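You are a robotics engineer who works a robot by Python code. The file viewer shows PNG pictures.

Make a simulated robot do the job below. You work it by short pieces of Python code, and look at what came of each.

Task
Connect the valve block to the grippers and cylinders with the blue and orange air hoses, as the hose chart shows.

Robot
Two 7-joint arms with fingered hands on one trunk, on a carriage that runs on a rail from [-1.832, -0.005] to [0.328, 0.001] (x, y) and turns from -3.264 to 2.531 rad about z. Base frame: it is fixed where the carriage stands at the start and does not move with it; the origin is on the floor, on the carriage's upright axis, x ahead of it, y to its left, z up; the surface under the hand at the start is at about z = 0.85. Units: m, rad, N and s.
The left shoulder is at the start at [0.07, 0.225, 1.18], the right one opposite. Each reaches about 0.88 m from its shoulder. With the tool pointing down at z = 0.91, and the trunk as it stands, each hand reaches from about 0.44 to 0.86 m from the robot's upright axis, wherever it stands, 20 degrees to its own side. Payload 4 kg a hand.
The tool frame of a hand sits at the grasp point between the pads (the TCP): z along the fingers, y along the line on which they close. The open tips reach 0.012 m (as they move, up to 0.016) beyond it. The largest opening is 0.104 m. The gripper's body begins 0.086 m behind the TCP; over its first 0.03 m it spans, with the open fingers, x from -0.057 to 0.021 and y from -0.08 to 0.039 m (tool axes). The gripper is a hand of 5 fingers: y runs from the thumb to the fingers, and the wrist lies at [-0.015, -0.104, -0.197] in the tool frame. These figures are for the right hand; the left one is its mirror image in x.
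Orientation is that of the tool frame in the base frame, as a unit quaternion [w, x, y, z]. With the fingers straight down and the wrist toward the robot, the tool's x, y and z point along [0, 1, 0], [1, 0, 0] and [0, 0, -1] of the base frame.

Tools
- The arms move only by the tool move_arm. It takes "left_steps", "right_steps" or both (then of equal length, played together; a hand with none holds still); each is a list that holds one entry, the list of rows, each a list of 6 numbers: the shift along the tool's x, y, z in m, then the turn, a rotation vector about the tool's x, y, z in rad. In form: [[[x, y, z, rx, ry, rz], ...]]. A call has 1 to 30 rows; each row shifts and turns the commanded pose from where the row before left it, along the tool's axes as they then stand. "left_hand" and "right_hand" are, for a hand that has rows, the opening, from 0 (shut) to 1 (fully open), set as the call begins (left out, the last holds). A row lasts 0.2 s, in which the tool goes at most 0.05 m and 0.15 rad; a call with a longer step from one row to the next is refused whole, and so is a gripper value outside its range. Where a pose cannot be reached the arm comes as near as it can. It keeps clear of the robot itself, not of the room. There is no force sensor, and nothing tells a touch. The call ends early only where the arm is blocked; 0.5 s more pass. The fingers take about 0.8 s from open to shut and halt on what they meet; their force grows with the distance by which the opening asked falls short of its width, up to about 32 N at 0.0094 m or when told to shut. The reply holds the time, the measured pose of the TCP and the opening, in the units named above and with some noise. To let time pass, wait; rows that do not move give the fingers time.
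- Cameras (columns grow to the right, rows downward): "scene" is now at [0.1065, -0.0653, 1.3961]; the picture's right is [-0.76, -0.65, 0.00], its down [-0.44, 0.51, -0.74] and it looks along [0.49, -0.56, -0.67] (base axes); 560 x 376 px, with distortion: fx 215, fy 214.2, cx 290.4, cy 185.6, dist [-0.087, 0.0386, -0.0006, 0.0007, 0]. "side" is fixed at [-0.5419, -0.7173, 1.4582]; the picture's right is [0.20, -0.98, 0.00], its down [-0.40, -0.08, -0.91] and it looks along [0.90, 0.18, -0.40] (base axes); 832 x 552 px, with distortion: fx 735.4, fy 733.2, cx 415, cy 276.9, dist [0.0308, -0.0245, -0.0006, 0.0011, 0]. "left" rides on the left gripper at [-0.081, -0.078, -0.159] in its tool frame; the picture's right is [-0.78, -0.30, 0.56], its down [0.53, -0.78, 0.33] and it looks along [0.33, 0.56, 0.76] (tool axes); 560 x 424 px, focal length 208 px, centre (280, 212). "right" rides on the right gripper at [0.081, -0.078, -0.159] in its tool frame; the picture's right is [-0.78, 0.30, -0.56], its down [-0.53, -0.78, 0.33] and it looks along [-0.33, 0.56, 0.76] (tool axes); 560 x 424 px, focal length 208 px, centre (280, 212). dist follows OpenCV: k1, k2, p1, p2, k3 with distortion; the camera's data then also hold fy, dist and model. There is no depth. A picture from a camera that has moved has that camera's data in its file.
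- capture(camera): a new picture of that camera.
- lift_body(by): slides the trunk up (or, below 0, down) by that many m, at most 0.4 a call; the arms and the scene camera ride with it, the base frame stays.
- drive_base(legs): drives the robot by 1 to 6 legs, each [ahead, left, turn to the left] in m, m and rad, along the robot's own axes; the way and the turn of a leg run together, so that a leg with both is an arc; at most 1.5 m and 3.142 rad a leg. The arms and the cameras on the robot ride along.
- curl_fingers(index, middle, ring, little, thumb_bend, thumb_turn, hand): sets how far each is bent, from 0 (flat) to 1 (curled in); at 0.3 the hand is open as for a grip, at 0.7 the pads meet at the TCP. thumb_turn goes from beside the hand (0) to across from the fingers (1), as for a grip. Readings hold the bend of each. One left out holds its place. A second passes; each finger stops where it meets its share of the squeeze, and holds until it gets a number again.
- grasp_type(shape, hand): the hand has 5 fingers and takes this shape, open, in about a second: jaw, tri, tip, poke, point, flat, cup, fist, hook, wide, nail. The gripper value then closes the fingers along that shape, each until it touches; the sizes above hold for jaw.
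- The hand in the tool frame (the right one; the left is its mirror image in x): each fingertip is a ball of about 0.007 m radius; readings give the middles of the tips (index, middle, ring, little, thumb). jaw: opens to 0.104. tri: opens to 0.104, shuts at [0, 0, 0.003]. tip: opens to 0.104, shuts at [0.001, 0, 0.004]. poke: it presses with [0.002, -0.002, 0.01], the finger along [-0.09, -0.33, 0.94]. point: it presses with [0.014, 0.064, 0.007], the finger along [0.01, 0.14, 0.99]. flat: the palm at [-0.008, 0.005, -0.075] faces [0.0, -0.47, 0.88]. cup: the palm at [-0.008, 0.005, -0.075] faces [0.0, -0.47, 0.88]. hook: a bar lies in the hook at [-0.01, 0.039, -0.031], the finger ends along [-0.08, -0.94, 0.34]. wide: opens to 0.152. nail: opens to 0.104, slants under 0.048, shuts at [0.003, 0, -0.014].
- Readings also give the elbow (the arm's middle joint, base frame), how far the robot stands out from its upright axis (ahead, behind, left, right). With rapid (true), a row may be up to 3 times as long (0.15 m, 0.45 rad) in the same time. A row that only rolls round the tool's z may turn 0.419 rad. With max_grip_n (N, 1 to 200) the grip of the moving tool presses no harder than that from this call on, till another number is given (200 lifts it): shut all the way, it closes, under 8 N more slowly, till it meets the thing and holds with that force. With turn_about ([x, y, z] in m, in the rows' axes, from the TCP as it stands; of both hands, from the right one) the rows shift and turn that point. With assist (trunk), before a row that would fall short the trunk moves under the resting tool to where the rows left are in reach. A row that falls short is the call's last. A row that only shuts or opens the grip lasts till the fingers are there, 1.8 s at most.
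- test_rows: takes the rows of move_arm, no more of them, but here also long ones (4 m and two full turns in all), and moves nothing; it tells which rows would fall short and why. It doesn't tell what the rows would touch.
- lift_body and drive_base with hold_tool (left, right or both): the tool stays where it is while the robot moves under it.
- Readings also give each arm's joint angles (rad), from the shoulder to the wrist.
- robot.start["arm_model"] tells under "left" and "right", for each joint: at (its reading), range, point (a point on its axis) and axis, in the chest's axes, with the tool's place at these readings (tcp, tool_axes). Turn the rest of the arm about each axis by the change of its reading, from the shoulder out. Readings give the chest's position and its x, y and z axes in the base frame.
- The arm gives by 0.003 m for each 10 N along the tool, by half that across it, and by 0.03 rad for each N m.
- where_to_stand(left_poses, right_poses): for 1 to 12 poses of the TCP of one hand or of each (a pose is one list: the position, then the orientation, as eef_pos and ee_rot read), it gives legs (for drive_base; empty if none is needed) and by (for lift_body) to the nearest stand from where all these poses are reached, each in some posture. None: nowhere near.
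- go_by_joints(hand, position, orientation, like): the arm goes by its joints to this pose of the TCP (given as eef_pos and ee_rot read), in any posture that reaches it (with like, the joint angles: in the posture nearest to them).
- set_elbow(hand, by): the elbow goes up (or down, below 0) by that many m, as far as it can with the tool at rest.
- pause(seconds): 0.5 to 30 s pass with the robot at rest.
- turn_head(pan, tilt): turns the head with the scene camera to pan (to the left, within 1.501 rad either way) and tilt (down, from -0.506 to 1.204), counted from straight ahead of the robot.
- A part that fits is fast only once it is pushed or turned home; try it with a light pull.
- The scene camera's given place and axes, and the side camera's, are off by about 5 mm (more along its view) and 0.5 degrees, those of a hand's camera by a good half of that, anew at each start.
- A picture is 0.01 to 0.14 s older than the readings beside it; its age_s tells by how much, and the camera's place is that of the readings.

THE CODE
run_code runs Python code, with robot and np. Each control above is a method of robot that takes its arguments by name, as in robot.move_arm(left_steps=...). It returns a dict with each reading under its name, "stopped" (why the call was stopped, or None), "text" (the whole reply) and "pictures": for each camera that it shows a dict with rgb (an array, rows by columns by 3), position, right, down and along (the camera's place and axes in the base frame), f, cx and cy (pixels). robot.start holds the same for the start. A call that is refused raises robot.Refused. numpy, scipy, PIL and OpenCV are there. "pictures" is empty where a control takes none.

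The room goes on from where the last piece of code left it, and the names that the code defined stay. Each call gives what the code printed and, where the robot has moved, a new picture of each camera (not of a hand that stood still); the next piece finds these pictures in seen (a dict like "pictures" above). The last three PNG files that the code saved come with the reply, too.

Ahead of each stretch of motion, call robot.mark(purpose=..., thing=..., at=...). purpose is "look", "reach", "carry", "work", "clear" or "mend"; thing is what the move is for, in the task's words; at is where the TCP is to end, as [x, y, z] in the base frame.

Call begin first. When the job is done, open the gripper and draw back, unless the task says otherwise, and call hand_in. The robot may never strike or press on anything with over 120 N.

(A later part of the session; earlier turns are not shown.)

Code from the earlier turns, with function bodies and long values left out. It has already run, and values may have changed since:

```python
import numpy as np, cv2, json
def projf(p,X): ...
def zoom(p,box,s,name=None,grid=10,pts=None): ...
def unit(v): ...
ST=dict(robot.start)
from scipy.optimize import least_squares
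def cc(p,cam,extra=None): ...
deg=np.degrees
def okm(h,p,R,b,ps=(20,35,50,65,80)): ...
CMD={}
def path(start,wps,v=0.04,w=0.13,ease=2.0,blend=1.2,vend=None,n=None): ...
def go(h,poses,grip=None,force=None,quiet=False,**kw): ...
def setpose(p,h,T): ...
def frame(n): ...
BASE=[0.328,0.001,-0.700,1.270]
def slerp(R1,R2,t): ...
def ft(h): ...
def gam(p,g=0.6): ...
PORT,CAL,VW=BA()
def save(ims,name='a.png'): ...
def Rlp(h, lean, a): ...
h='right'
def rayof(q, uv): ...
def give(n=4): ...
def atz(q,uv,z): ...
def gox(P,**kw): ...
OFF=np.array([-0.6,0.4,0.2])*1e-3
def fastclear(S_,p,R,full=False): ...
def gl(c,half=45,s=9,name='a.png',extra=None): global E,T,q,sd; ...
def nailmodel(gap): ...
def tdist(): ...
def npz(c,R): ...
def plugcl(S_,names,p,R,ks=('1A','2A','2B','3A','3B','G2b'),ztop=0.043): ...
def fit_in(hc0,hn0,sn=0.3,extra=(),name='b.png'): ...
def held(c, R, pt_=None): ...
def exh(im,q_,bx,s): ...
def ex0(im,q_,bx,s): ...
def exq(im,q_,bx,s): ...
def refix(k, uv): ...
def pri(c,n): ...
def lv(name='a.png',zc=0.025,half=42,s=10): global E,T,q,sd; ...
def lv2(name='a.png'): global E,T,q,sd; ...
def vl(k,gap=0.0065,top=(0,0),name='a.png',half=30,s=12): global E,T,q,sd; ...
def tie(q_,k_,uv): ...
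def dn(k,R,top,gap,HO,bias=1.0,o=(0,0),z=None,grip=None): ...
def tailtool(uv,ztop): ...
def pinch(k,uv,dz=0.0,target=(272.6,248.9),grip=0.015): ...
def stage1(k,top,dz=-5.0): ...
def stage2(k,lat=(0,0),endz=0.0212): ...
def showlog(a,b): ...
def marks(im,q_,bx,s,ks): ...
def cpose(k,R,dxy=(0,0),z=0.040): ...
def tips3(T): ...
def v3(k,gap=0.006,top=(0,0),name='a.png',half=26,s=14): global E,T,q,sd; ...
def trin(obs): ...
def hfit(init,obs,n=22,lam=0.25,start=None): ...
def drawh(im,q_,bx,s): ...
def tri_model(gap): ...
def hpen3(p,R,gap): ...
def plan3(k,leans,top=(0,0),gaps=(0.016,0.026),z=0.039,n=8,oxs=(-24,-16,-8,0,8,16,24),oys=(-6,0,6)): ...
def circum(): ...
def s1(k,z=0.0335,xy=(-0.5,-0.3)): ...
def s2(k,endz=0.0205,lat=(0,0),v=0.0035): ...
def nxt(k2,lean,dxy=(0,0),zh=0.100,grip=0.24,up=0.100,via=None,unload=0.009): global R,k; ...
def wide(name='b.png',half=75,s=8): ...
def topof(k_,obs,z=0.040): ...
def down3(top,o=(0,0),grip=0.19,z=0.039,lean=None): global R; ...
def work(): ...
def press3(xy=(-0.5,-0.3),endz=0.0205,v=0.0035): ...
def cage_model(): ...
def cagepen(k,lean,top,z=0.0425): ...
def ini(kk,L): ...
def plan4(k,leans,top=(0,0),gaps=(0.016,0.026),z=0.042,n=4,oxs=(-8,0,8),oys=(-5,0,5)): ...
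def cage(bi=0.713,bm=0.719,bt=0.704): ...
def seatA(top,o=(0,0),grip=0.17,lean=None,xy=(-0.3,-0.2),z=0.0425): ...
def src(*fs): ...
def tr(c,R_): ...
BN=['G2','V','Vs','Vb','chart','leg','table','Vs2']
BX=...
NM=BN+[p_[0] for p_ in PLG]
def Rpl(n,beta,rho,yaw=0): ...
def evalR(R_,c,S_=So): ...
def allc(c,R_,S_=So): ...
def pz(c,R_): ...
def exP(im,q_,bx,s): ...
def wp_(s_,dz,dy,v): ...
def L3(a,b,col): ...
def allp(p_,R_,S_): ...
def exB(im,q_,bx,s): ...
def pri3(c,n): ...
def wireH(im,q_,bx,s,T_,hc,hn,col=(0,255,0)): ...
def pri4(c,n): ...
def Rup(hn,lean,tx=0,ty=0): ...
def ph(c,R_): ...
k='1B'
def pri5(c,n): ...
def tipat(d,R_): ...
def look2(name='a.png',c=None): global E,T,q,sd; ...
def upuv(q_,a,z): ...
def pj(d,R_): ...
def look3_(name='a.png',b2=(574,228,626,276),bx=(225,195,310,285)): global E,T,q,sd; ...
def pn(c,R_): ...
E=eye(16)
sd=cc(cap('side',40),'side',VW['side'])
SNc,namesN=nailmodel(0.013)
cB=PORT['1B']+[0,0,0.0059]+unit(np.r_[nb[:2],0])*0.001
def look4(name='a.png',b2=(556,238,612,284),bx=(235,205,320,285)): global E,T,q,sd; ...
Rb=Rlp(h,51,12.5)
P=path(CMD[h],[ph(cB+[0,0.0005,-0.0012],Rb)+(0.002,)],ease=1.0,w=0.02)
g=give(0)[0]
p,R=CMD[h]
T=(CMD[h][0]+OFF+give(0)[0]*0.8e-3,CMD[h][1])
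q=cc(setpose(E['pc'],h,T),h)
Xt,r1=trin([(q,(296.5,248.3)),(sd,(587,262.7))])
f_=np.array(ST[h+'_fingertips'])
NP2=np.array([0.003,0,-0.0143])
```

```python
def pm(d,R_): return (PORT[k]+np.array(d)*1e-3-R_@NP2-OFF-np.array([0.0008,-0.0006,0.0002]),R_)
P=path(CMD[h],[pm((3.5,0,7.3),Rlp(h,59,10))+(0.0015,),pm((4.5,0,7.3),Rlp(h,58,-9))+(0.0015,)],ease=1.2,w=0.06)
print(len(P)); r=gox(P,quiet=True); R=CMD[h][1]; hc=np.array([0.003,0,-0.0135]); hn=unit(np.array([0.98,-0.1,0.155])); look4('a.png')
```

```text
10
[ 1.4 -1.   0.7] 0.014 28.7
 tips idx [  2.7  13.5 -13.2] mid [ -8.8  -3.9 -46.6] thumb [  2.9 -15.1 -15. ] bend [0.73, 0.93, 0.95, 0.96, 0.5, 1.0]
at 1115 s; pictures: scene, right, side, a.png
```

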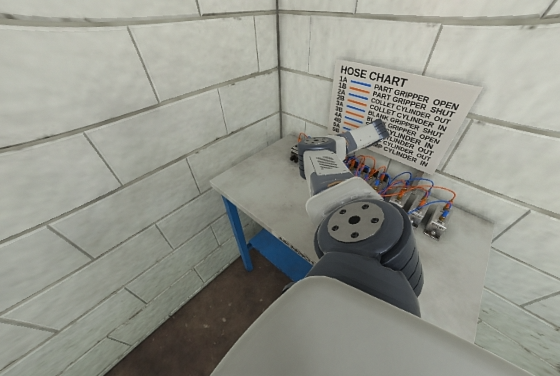

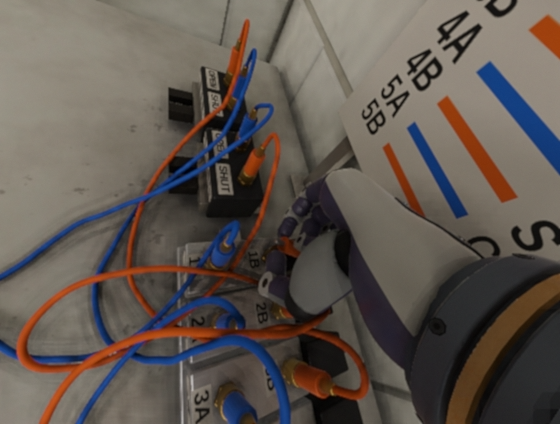

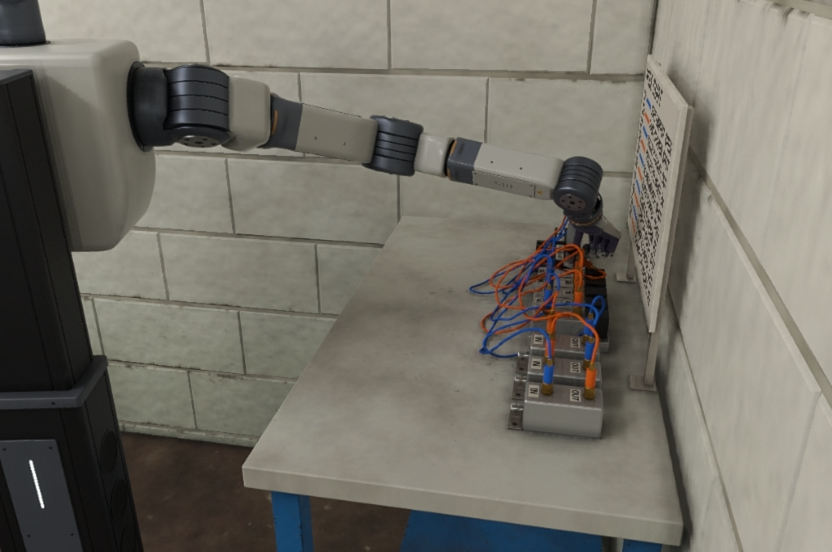

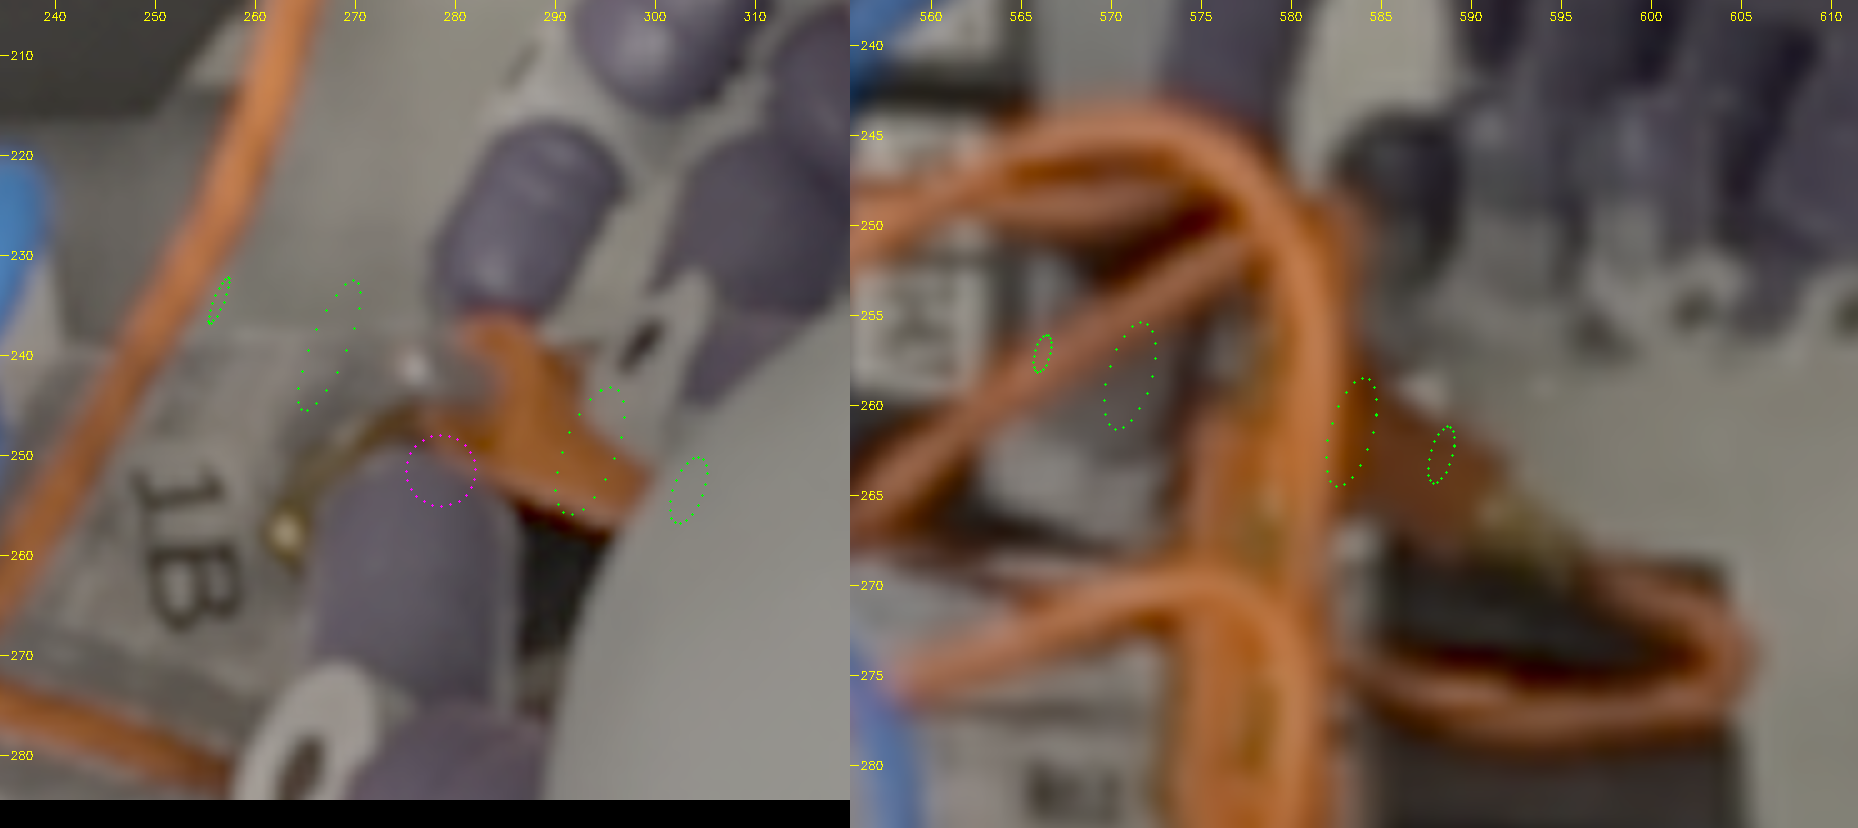

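```python
SN_,namesN=nailmodel(0.021); names=namesN
def clb(c,R_,S_=SN_):
    out,idx=fastclear(S_,np.array(c)-R_@NP2,R_,True); out[NM.index('table')]=1; o=int(np.argmin(out)); return round(float(out[o])*1e3,1),NM[o],names[idx[o]]
for L_ in (20,30,40,50,60,70,80):
    row=[]
    for a_ in (-5,0):
        R_=Rlp(h,L_,a_); best=max((clb((x_,y_,0.8575),R_),x_,y_) for x_ in np.arange(0.805,0.851,0.005) for y_ in np.arange(-0.83,-0.785,0.005))
        row.append((best[0],round(best[1],3),round(best[2],3),okm(h,np.array([best[1],best[2],0.8575])-R_@NP2,R_,BASE)))
    print(L_,row)
for c in ((0.825,-0.805),(0.83,-0.81),(0.835,-0.805),(0.825,-0.815)): print(c,[(L_,clb(c+(0.8575,),Rlp(h,L_,-4))[:2]) for L_ in (20,30,40,50,60,70)])
```

```text
20 [((10.0, 'Vb', 'thumb'), np.float64(0.82), np.float64(-0.825), 5), ((9.0, 'chart', 'palm'), np.float64(0.82), np.float64(-0.825), 5)]
30 [((5.0, 'G2', 'thumb'), np.float64(0.83), np.float64(-0.805), 5), ((4.6, 'leg', 'index'), np.float64(0.82), np.float64(-0.815), 5)]
40 [((8.9, 'V', 'thumb'), np.float64(0.83), np.float64(-0.805), 5), ((10.3, 'Vb', 'thumb'), np.float64(0.83), np.float64(-0.805), 5)]
50 [((9.1, 'G2', 'thumb'), np.float64(0.835), np.float64(-0.8), 0), ((9.6, 'chart', 'palm'), np.float64(0.835), np.float64(-0.805), 0)]
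60 [((7.6, 'chart', 'palm'), np.float64(0.84), np.float64(-0.8), 0), ((9.5, 'chart', 'palm'), np.float64(0.84), np.float64(-0.8), 0)]
70 [((7.2, 'G2', 'thumb'), np.float64(0.84), np.float64(-0.79), 0), ((10.1, 'Vb', 'thumb'), np.float64(0.84), np.float64(-0.795), 0)]
80 [((4.2, 'chart', 'wrist'), np.float64(0.84), np.float64(-0.79), 0), ((7.5, 'leg', 'little'), np.float64(0.84), np.float64(-0.79), 0)]
(0.825, -0.805) [(20, (-1.8, 'Vs')), (30, (3.2, 'Vs')), (40, (4.7, 'Vb')), (50, (0.5, 'Vb')), (60, (-2.7, 'Vb')), (70, (-4.9, 'Vb'))]
(0.83, -0.81) [(20, (0.6, 'G2')), (30, (1.9, 'leg')), (40, (6.0, 'leg')), (50, (5.0, 'chart')), (60, (-0.3, 'chart')), (70, (-5.6, 'chart'))]
(0.835, -0.805) [(20, (-5.9, 'G2')), (30, (0.4, 'G2')), (40, (6.8, 'G2')), (50, (8.2, 'chart')), (60, (4.1, 'chart')), (70, (-1.8, 'chart'))]
(0.825, -0.815) [(20, (3.1, 'Vs')), (30, (1.2, 'leg')), (40, (1.4, 'leg')), (50, (0.5, 'Vb')), (60, (-4.3, 'chart')), (70, (-9.9, 'chart'))]
at 1115 s; pictures: none, as the robot has not moved
```

```python
def ray_hit_x(q_,uv,x):
    d=rayof(q_,uv); return q_['position']+d*(x-q_['position'][0])/d[0]
Xr=ray_hit_x(sd,(590.3,265),0.757)-[0,0,0.0008]; Xt=ray_hit_x(sd,(596.3,269),0.754)-[0,0,0.0008]; print(Xr,Xt)
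best=None
for z_ in np.arange(0.922,0.936,0.0005):
    Xf=atz(q,(283.5,243),z_); 
    for x_ in np.arange(0.750,0.764,0.0005):
        Xr=ray_hit_x(sd,(590.3,265),x_)-[0,0,0.0008]; n_=unit(Xf-Xr)
        e=((np.linalg.norm(Xf-Xr)-0.025)/0.001)**2+((projf(q,Xf+n_*0.0075)[0]-(276,241.3))**2).sum()+((projf(sd,Xr-n_*0.010+[0,0,0.0008])[0]-(596.3,269))**2).sum()*2+(np.cross(unit(np.r_[projf(q,Xr)[0]-projf(q,Xf)[0],0]),unit(np.array([13.,7.5,0])))[2]/0.1)**2
        if best is None or e<best[0]: best=(e,Xf,Xr,n_)
e,Xf,Xr,nP=best; cP=(Xf+Xr)/2; print(e,Xf,Xr,nP,np.degrees(np.arctan2(nP[1],nP[0])),np.degrees(np.arcsin(nP[2])))
seg=cP+np.linspace(-0.0125,0.0125,9)[:,None]*nP; seg2=cP+np.array([0.0175,0.0225,-0.0175,-0.0225])[:,None]*nP
SNc,_=nailmodel(0.014)
for L_ in (56,62,68):
  for a_ in (0,5,10):
    R_=Rlp(h,L_,a_); print(L_,a_,allp(cP+nP*0.002+[0,0,0.0012]-R_@NP2,R_,SNc)[:4])
```

```text
[ 0.757  -0.7885  0.9189] [ 0.754  -0.7998  0.913 ]
10.177715835632393 [ 0.7626 -0.7659  0.928 ] [ 0.755  -0.7884  0.9197] [0.3026 0.8946 0.3288] 71.31172016362244 19.193342147022666
56 0 [(-2.9, '2B', 'thumb'), (0.7, 'plug', 'index'), (1.3, '1B', 'thumb'), (9.3, 'ends', 'thumb')]
56 5 [(-0.5, '2B', 'thumb'), (0.8, 'plug', 'index'), (1.5, '1B', 'thumb'), (9.2, 'ends', 'thumb')]
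56 10 [(0.8, 'plug', 'index'), (1.5, '1B', 'thumb'), (1.6, '2B', 'thumb'), (9.1, 'ends', 'thumb')]
62 0 [(-6.2, '2B', 'thumb'), (1.0, 'plug', 'thumb'), (2.0, '1B', 'thumb'), (10.4, 'ends', 'thumb')]
62 5 [(-4.1, '2B', 'thumb'), (1.0, 'plug', 'thumb'), (2.1, '1B', 'thumb'), (10.3, 'ends', 'thumb')]
62 10 [(-1.8, '2B', 'thumb'), (1.0, 'plug', 'thumb'), (2.2, '1B', 'thumb'), (10.2, 'ends', 'thumb')]
68 0 [(-8.4, '2B', 'thumb'), (1.1, 'plug', 'thumb'), (2.8, '1B', 'thumb'), (11.2, 'Vs', 'index')]
68 5 [(-7.0, '2B', 'thumb'), (1.1, 'plug', 'thumb'), (2.9, '1B', 'thumb'), (11.3, 'Vs', 'index')]
68 10 [(-5.2, '2B', 'thumb'), (1.1, 'plug', 'thumb'), (2.9, '1B', 'thumb'), (11.3, 'ends', 'thumb')]
at 1115 s; pictures: none, as the robot has not moved
```

```python
import time
gl(cP,extra=exP)
from PIL import Image
Image.fromarray(sd['rgb'].astype(np.uint8)).save('b.png')
Image.fromarray(gam(q,.6)['rgb'].astype(np.uint8) if isinstance(gam(q,.6),dict) else gam(q,.6).astype(np.uint8)).save('c.png')
print(cP,nP)
```

```text
tips [[0.7729, -0.771, 0.9259], [0.7486, -0.7559, 0.9277]] give [ 1.4 -1.   0.7]
[ 0.7588 -0.7772  0.9239] [0.3026 0.8946 0.3288]
at 1115 s; pictures: a.png, b.png, c.png
```

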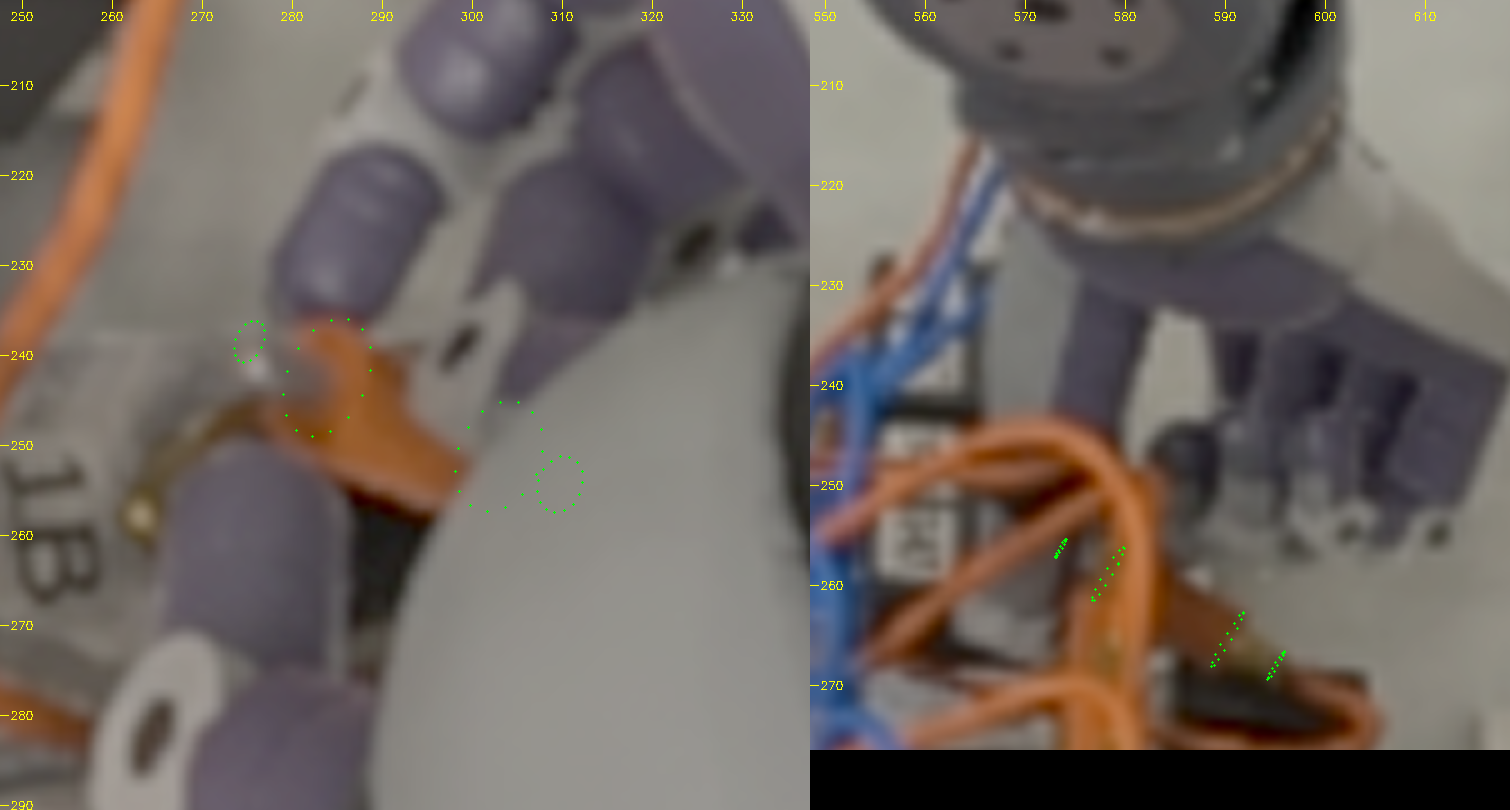

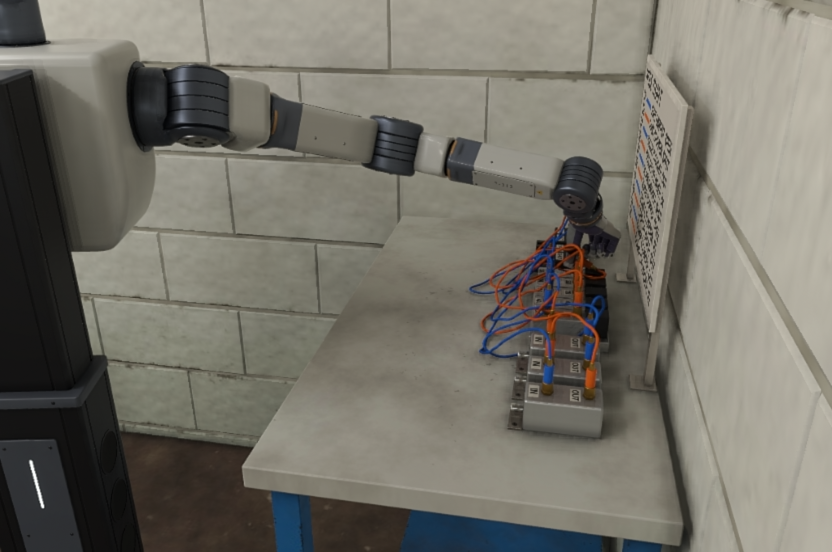

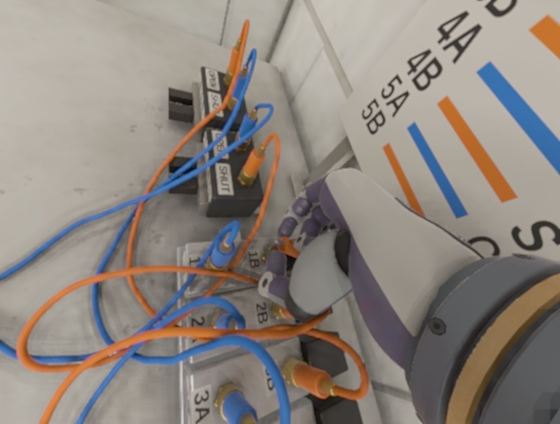

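```python
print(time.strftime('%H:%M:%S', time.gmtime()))
print(NM); print({kk:PORT[kk].round(4).tolist() for kk in ('G2a','G2b','1A','1B','2B')})
for b_,n_ in zip(BX,BN): print(n_,np.round(b_,4).tolist())
S18=nailmodel(0.018); S12=nailmodel(0.011)
tg=cP+nP*0.003+[0,0,0.0012]; print(tg)
for L in (50,53,56,59):
    print(L,[(a,clb(tg,Rlp(h,L,a),S18)) for a in (0,5,10,15,20)])
print('bench')
for c in ((0.825,-0.805),(0.835,-0.805),(0.81,-0.80)):
  for L in (35,45,55,65):
    print(c,L,[(a,clb((c[0],c[1],0.8575),Rlp(h,L,a),S18)[:2]) for a in (-10,-5,0,10,20,30)])
```

```text
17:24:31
['G2', 'V', 'Vs', 'Vb', 'chart', 'leg', 'table', 'Vs2', 'G2b', 'G2a', '1A', '2B', '2A', '1B']
{'G2a': [0.8871, -0.7533, 0.9172], 'G2b': [0.843, -0.7533, 0.9172], '1A': [0.7577, -0.7153, 0.9194], '1B': [0.7578, -0.7643, 0.9192], '2B': [0.7137, -0.7644, 0.9194]}
G2 [0.822, 0.908, -0.77, -0.719, 0.8487, 0.8977]
V [0.56, 0.7778, -0.779, -0.695, 0.8487, 0.9003]
Vs [0.744, 0.7715, -0.8145, -0.779, 0.8487, 0.9072]
Vb [0.553, 0.7835, -0.818, -0.694, 0.8487, 0.8705]
chart [0.41, 0.91, -0.87, -0.8575, 0.958, 1.3]
leg [0.858, 0.884, -0.876, -0.856, 0.8487, 0.98]
table [0.165, 1.19, -0.89, -0.347, 0.7977, 0.8485]
Vs2 [0.56, 0.728, -0.8145, -0.779, 0.8487, 0.9072]
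[ 0.7597 -0.7745  0.9261]
Traceback (most recent call last):
  File "code675", line 8, in <module>
    print(L,[(a,clb(tg,Rlp(h,L,a),S18)) for a in (0,5,10,15,20)])
                ~~~^^^^^^^^^^^^^^^^^^^
  File "code670", line 3, in clb
    out,idx=fastclear(S_,np.array(c)-R_@NP2,R_,True); out[NM.index('table')]=1; o=int(np.argmin(out)); return round(float(out[o])*1e3,1),NM[o],names[idx[o]]
            ~~~~~~~~~^^^^^^^^^^^^^^^^^^^^^^^^^^^^^^^
  File "code449", line 5, in fastclear
    X=S_[:,:3]@R.T+p
      ~~^^^^^^
TypeError: tuple indices must be integers or slices, not tuple
at 1115 s; pictures: none, as the robot has not moved
```

```python
S18,n18=nailmodel(0.018); print(len(S18),len(names),len(SN_)); names=n18
for L in (50,53,56,59):
    print(L,[(a,clb(tg,Rlp(h,L,a),S18)) for a in (0,5,10,15,20)])
print('bench')
for c in ((0.825,-0.805),(0.835,-0.805),(0.81,-0.80)):
  for L in (35,45,55,65):
    print(c,L,[(a,clb((c[0],c[1],0.8575),Rlp(h,L,a),S18)[:2]) for a in (-10,-5,0,10,20,30)])
print(clb(np.array([0.7623,-0.7643,0.9265]),Rlp(h,58,-9),S18))
```

```text
86 86 86
50 [(0, (1.4, '1B', 'thumb')), (5, (1.5, '1B', 'thumb')), (10, (1.6, '1B', 'thumb')), (15, (1.7, '1B', 'thumb')), (20, (1.8, '1B', 'thumb'))]
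53 [(0, (-0.6, '2B', 'thumb')), (5, (1.8, '1B', 'thumb')), (10, (1.9, '1B', 'thumb')), (15, (2.0, '1B', 'thumb')), (20, (2.1, '1B', 'thumb'))]
56 [(0, (-2.6, '2B', 'thumb')), (5, (-0.1, '2B', 'thumb')), (10, (1.2, '2B', 'thumb')), (15, (1.5, '2B', 'thumb')), (20, (1.7, '2B', 'thumb'))]
59 [(0, (-4.5, '2B', 'thumb')), (5, (-2.0, '2B', 'thumb')), (10, (-0.3, '2B', 'thumb')), (15, (0.0, '2B', 'thumb')), (20, (0.3, '2B', 'thumb'))]
bench
(0.825, -0.805) 35 [(-10, (3.3, 'V')), (-5, (6.8, 'V')), (0, (7.5, 'Vs')), (10, (-0.4, 'G2b')), (20, (-18.0, 'G2b')), (30, (-20.0, 'G2b'))]
(0.825, -0.805) 45 [(-10, (0.8, 'V')), (-5, (2.6, 'V')), (0, (4.0, 'Vb')), (10, (4.9, 'G2b')), (20, (-12.0, 'G2b')), (30, (-20.2, 'G2b'))]
(0.825, -0.805) 55 [(-10, (-0.8, 'Vb')), (-5, (-0.2, 'Vb')), (0, (0.3, 'Vb')), (10, (1.5, 'Vb')), (20, (-6.6, 'G2b')), (30, (-18.5, 'G2b'))]
(0.825, -0.805) 65 [(-10, (-3.5, 'chart')), (-5, (-2.8, 'Vb')), (0, (-2.4, 'Vb')), (10, (-1.5, 'Vb')), (20, (-2.7, 'G2b')), (30, (-14.2, 'G2b'))]
(0.835, -0.805) 35 [(-10, (3.9, 'G2')), (-5, (3.7, 'G2')), (0, (2.4, 'G2')), (10, (-6.8, 'G2b')), (20, (-19.5, 'G2b')), (30, (-17.0, 'G2b'))]
(0.835, -0.805) 45 [(-10, (9.8, 'V')), (-5, (9.8, 'G2')), (0, (8.9, 'G2')), (10, (-2.6, 'G2b')), (20, (-20.2, 'G2b')), (30, (-18.0, 'G2b'))]
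(0.835, -0.805) 55 [(-10, (4.0, 'chart')), (-5, (6.2, 'chart')), (0, (7.4, 'chart')), (10, (2.8, 'G2b')), (20, (-13.8, 'G2b')), (30, (-19.0, 'G2b'))]
(0.835, -0.805) 65 [(-10, (-3.5, 'chart')), (-5, (0.2, 'chart')), (0, (4.0, 'chart')), (10, (6.6, 'G2b')), (20, (-9.0, 'G2b')), (30, (-18.5, 'G2b'))]
(0.81, -0.8) 35 [(-10, (-10.4, 'V')), (-5, (-7.6, 'V')), (0, (-6.4, 'Vb')), (10, (-5.2, 'Vs')), (20, (-5.9, 'G2b')), (30, (-18.5, 'G2b'))]
(0.81, -0.8) 45 [(-10, (-11.0, 'V')), (-5, (-11.0, 'V')), (0, (-10.1, 'V')), (10, (-9.5, 'Vb')), (20, (-8.6, 'Vb')), (30, (-15.9, 'G2b'))]
(0.81, -0.8) 55 [(-10, (-12.5, 'Vs')), (-5, (-10.9, 'Vs')), (0, (-11.0, 'V')), (10, (-10.4, 'V')), (20, (-9.5, 'Vb')), (30, (-11.8, 'G2b'))]
(0.81, -0.8) 65 [(-10, (-12.5, 'Vs')), (-5, (-12.5, 'Vs')), (0, (-11.4, 'Vs')), (10, (-10.8, 'V')), (20, (-11.0, 'V')), (30, (-14.1, '1A'))]
(0.8, '2B', 'thumb')
at 1115 s; pictures: none, as the robot has not moved
```

```python
robot.mark(purpose='mend',thing='orange hose plug for 1B: grip it anew at its middle',at=[float(x) for x in tg])
Rg=Rlp(h,55,9); d=(tg-PORT[k])*1e3
P=path(CMD[h],[pm(d*0.3+np.array([4.5,0,7.3])*0.7+[0,0,1.0],slerp(CMD[h][1],Rg,0.55))+(0.004,),pm(d,Rg)+(0.003,)],w=0.07,ease=1)
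print(len(P),[clb(p_+R_@NP2+OFF,R_,S18)[:2] for p_,R_ in P])
gox(P,grip=0.17)
gl(cP,extra=exP); ft(h); print(tdist())
```

```text
7 [(1.3, '2B'), (2.5, '1B'), (2.7, '1B'), (2.5, '1B'), (2.3, '1B'), (1.9, '2B'), (1.3, '2B')]
t=1117.1 right at [ 0.7561 -0.7786  0.9138] meas-cmd [-0.4233 -0.059   1.7947] [ 0.16 -0.25  0.09] fk-cmd [-1.5 -1.8  1.9] gap 0.0182 q [1.037, 0.73, 1.799, 1.168, -0.602, -1.159, -1.278] elbow [0.7054, -0.3856, 1.1278] chest z 1.2525
 tips [[0.7727, -0.7833, 0.9267], [0.7454, -0.7646, 0.9283]] give [-0.3 -1.3  1.6]
 tips idx [  3.3  16.7 -13.5] mid [ -8.8  -3.9 -46.6] thumb [  2.7 -16.4 -15.1] bend [0.72, 0.93, 0.95, 0.96, 0.5, 1.0]
33.1
at 1117 s; pictures: scene, right, side, a.png
```

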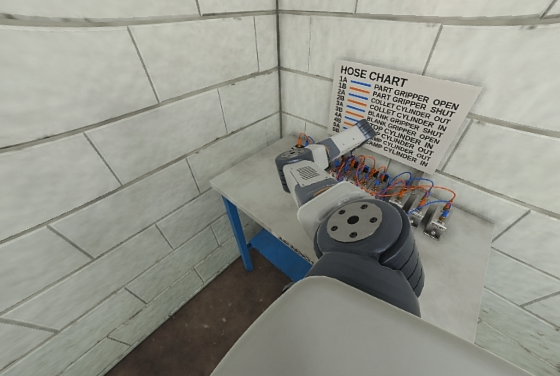

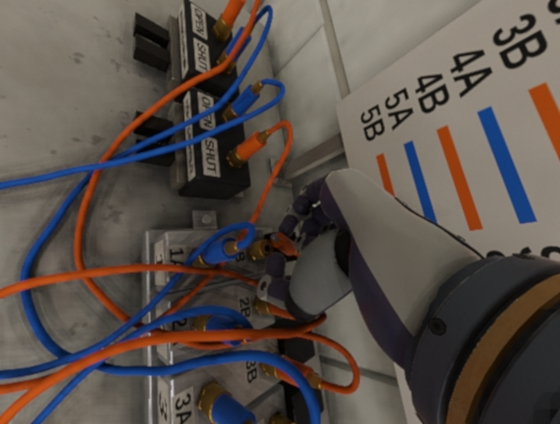

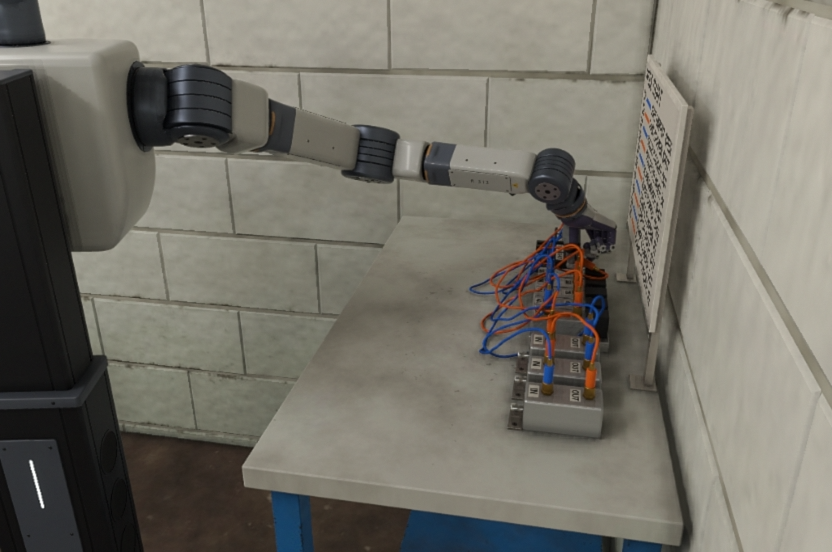

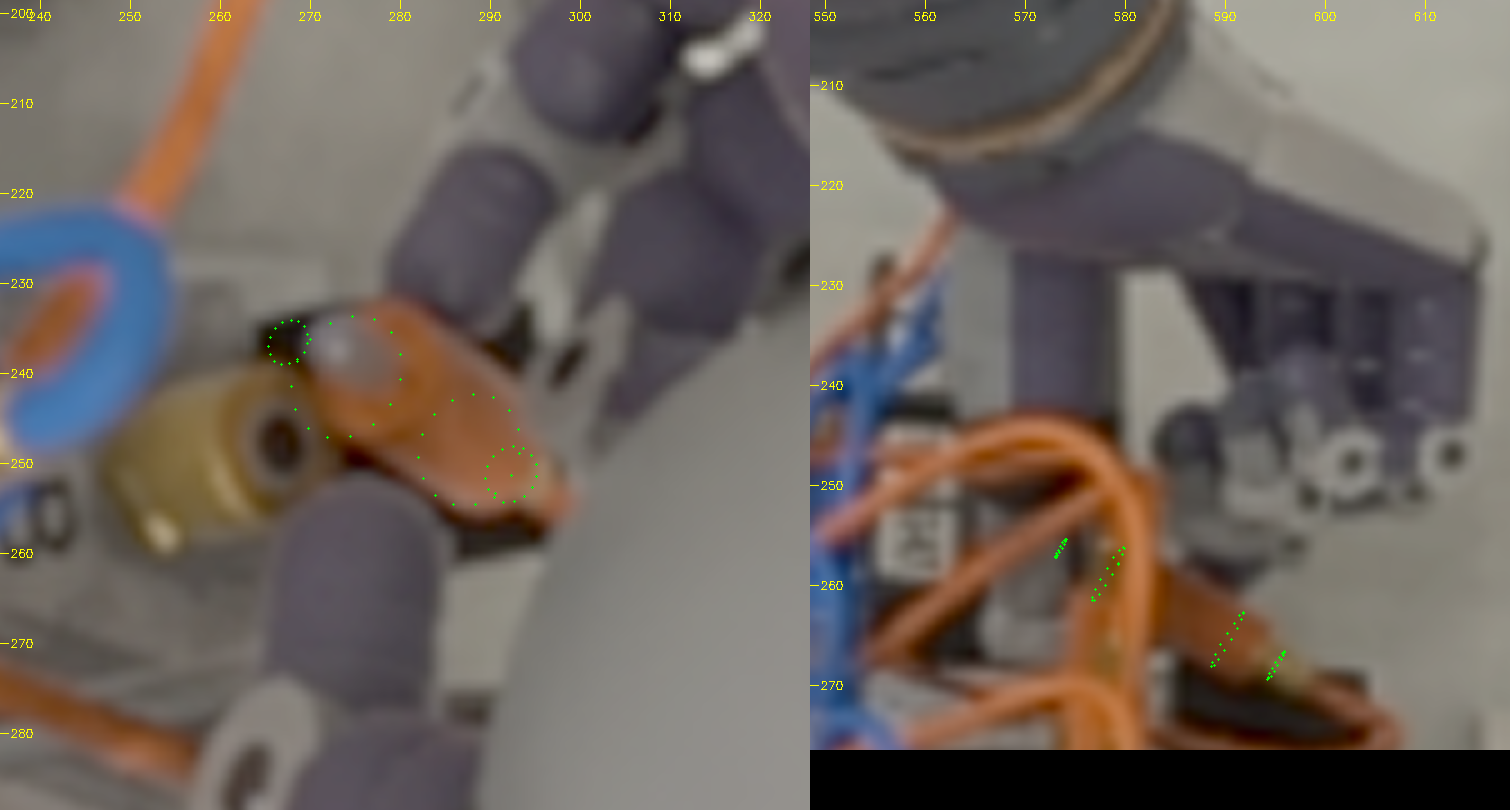

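```python
# features: nipple tip, front face centre, rear (tail end) in both cameras
qt=q
def fitP(c0,n0,obs):
    a_,b_=frame(n0)
    def un(x): return c0+x[:3]*1e-3,unit(n0+a_*x[3]*.05+b_*x[4]*.05)
    def res(x):
        c_,n_=un(x); return np.concatenate([(projf(q_,c_+n_*s_)[0]-np.array(uv))/sg for q_,s_,uv,sg in obs]+[x*0.03])
    s_=least_squares(res,np.zeros(5)); c_,n_=un(s_.x); print(s_.fun.round(1)); return c_,n_
cP,nP=fitP(cP,nP,[(q,0.0215,(272.3,236.7),0.7),(q,0.0125,(277.3,240.3),0.7),(q,-0.0225,(296.5,253),1.2),(sd,-0.0125,(592.5,265.3),0.7),(sd,-0.0225,(597.5,268.7),0.7),(sd,0.004,(584,261.3),1.5)])
print(cP,nP,deg(np.arctan2(nP[1],nP[0])),deg(np.arcsin(nP[2])))
gl(cP,extra=exP)
hc=T[1].T@(cP-T[0]); hn=T[1].T@nP; print(hc*1e3,hn)
```

```text
[-0.4 -0.2  0.5  0.2 -0.4 -0.   0.1  0.5 -0.2 -0.6  0.5  0.1 -0.  -0.1  0.   0.   0. ]
[ 0.7578 -0.7814  0.924 ] [0.3543 0.8853 0.3012] 68.1893074982377 17.527187649939027
 tips [[0.7727, -0.7833, 0.9267], [0.7454, -0.7646, 0.9283]] give [-0.3 -1.3  1.6]
[-3.1714  3.3733 -9.7828] [ 0.8699 -0.2176 -0.4427]
at 1117 s; pictures: a.png
```

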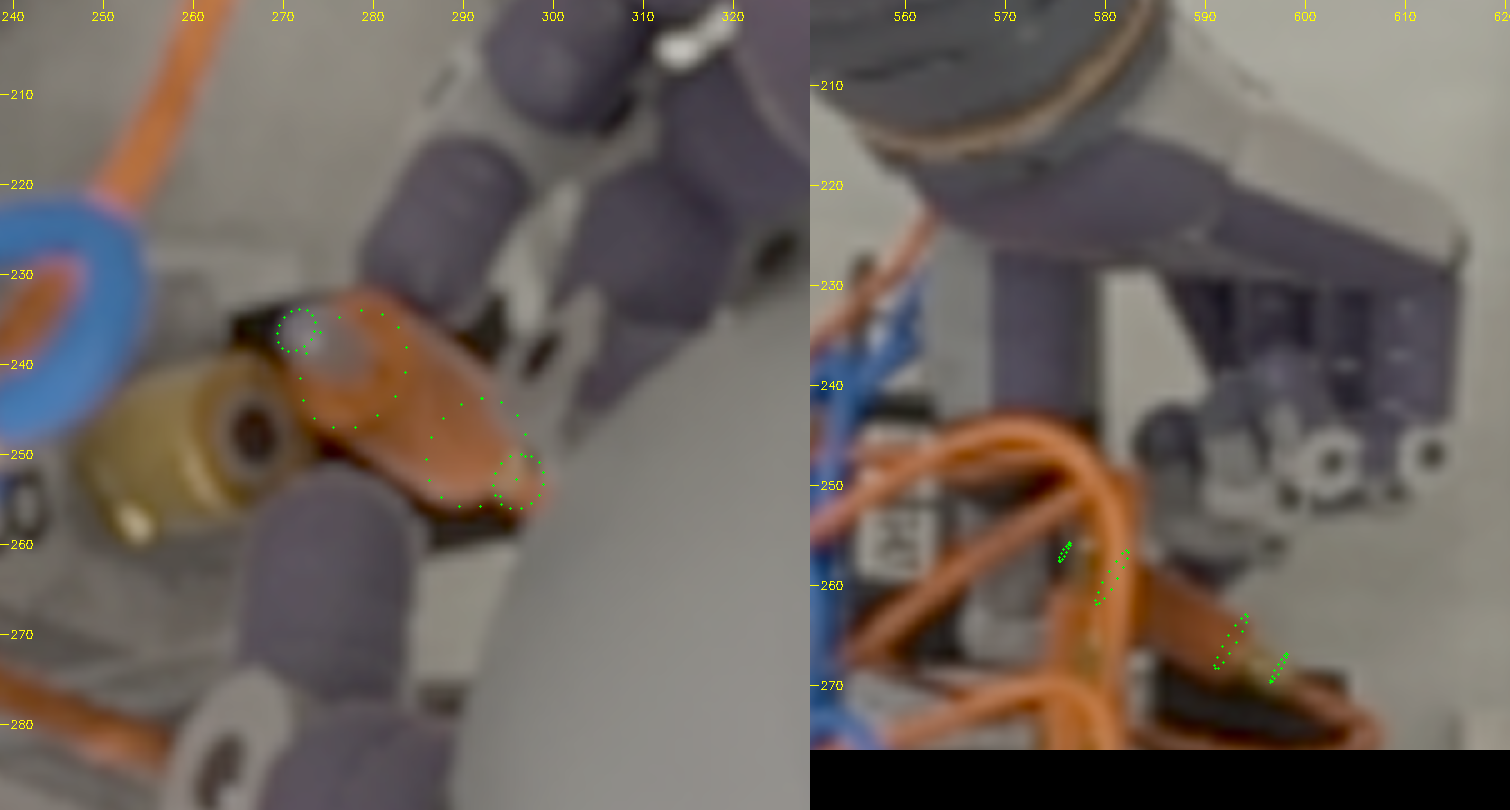

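```python
p0,R0=CMD[h]
go(h,path(CMD[h],[(p0+R0@np.array([-0.001,0.002,0.0008]),R0,0.003),(p0+R0@np.array([-0.0036,0.0024,0.0028]),R0,0.003)],ease=1),quiet=True)
gl(cP,extra=exP,name='b.png')
go(h,[CMD[h]]*3,grip=0.0,force=7); ft(h); print(tdist())
gl(cP,extra=exP)
```

```text
tips [[0.7724, -0.788, 0.9248], [0.7448, -0.7682, 0.9266]] give [0.7 0.2 1.9]
t=1120.0 right at [ 0.7565 -0.7828  0.9118] meas-cmd [0.3014 0.3891 1.9971] [-0.04  0.17  0.23] fk-cmd [-1.7  0.   1.7] gap 0.0081 q [1.026, 0.742, 1.799, 1.141, -0.604, -1.147, -1.271] elbow [0.701, -0.3918, 1.1258] chest z 1.251
 tips idx [  4.7  11.4 -13.1] mid [ -9.3  -4.  -56.3] thumb [  2.4 -13.2 -16. ] bend [0.74, 0.99, 1.0, 1.0, 0.5, 1.0]
24.9
 tips [[0.7688, -0.7838, 0.9238], [0.7476, -0.7712, 0.9271]] give [-0.1 -0.2  1.6]
at 1120 s; pictures: scene, right, side, b.png, a.png
```

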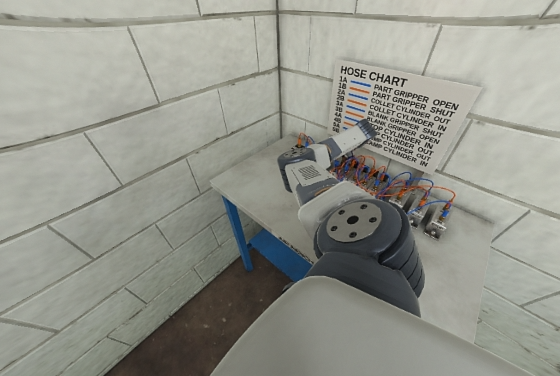

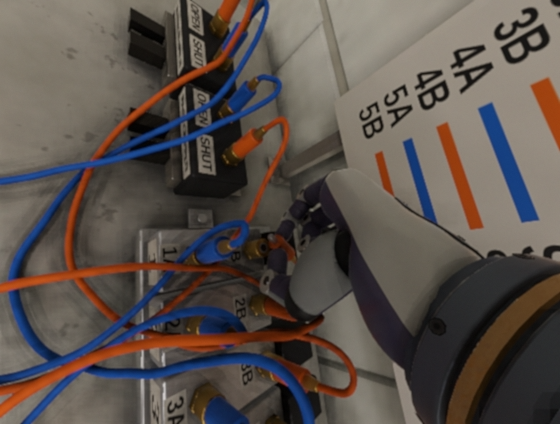

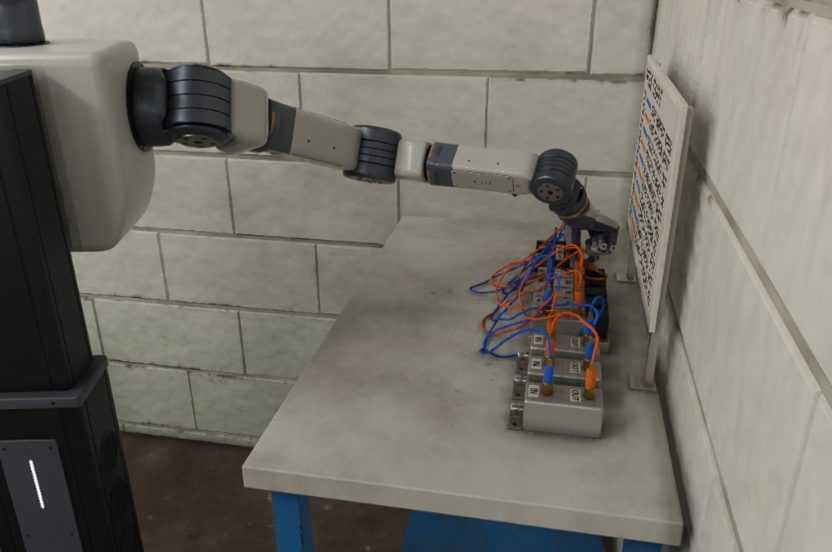

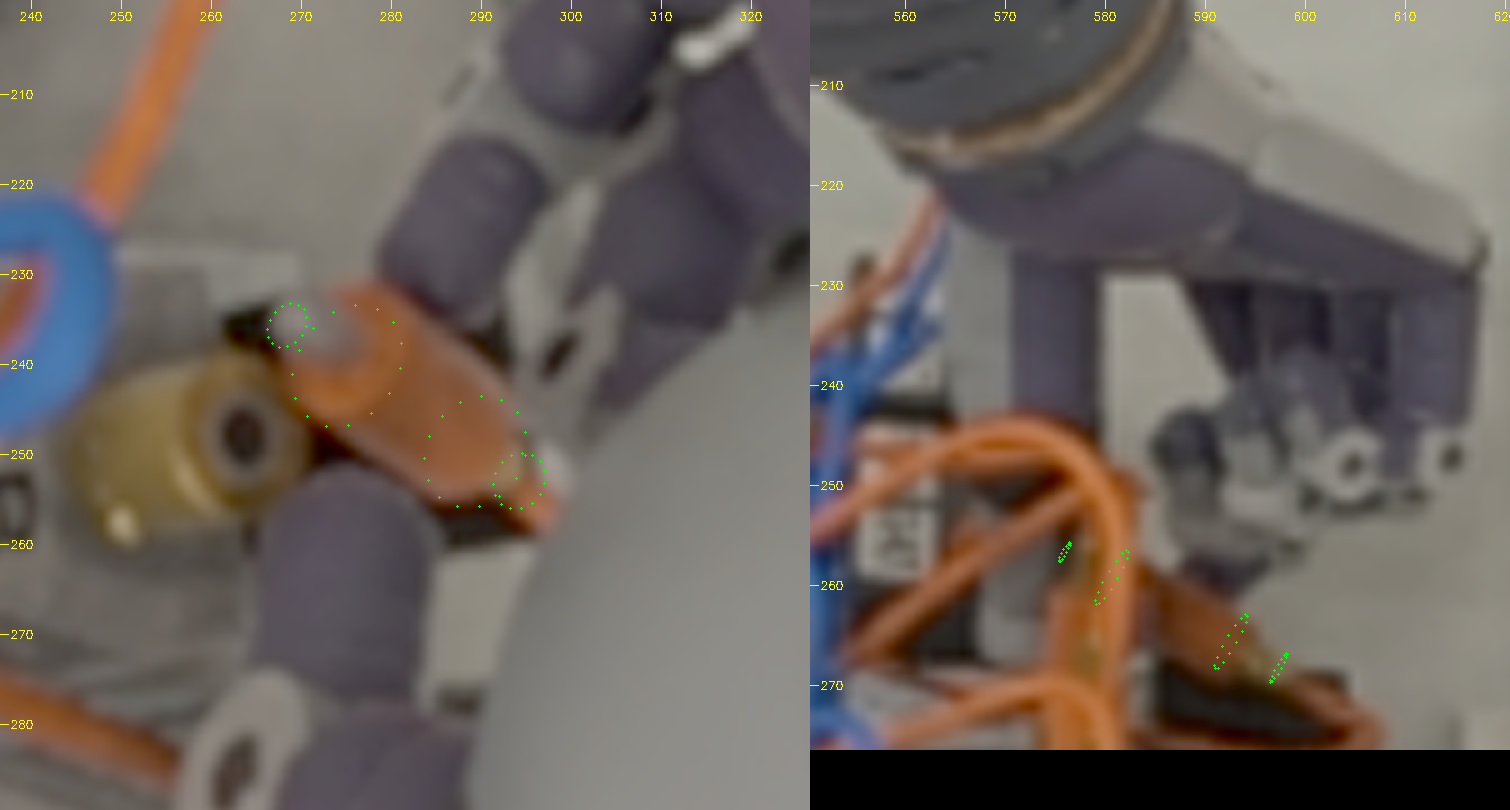

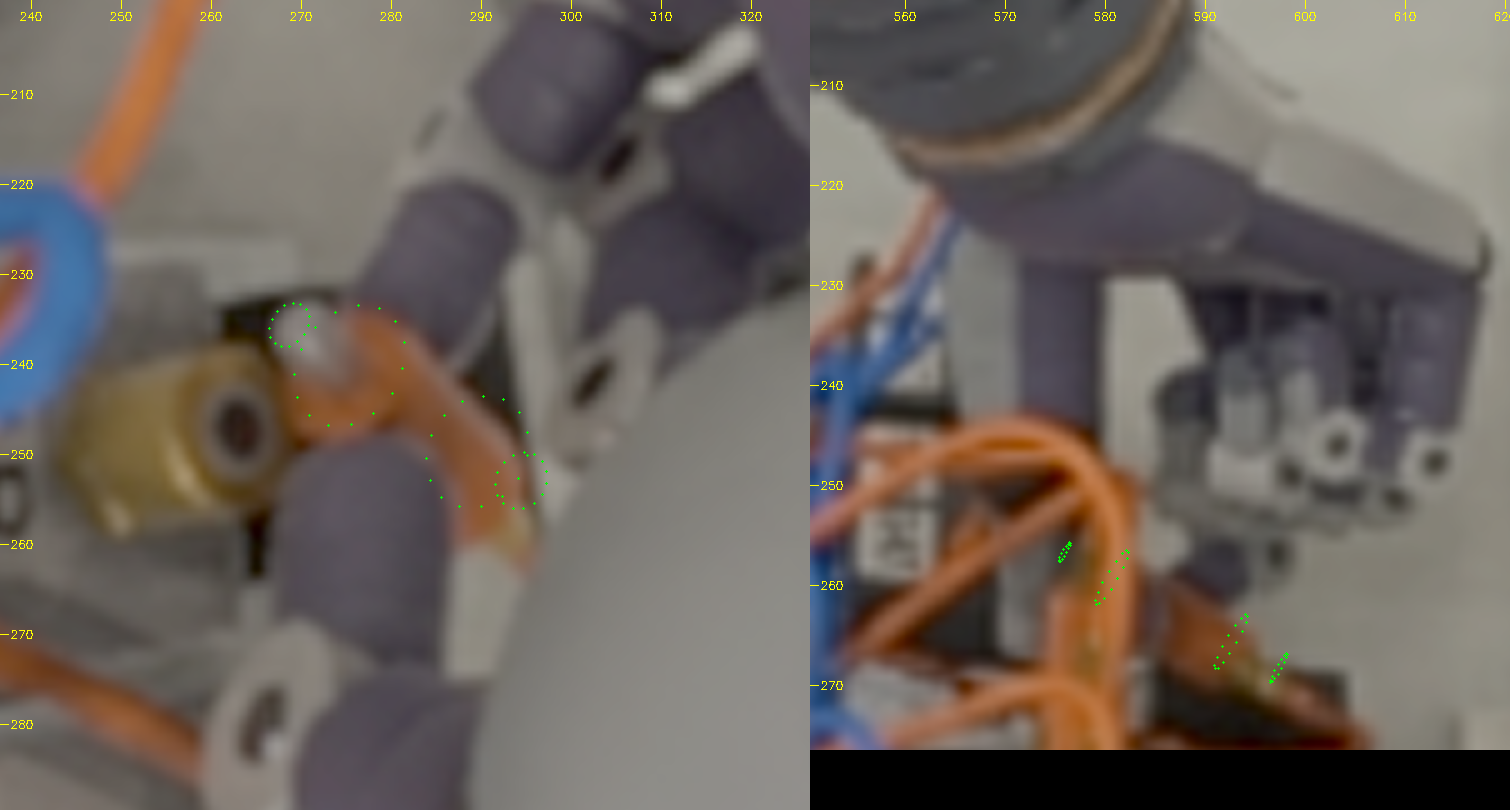

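```python
hc,hn=fit_in(np.array([0.0,0.0,-0.012]),np.array([0.88,0.05,-0.45]),sn=0.5)
big=zoom(gam(q,.6),(150,80,370,380),4,grid=20); b2=(520,215,640,320); big2=zoom(gam(sd,.6),b2,9,grid=10)
save([big,big2],'c.png')
```

```text
in hand mm [  0.2  -0.8 -11.8] n [ 0.872 -0.125 -0.473] a 118.5 tip [ 19.8  -3.6 -22.5] fat [0.1  0.43] pts 38 4 rms 0.24
   elev -28.5 pinch along 4.2
at 1120 s; pictures: b.png, c.png
```

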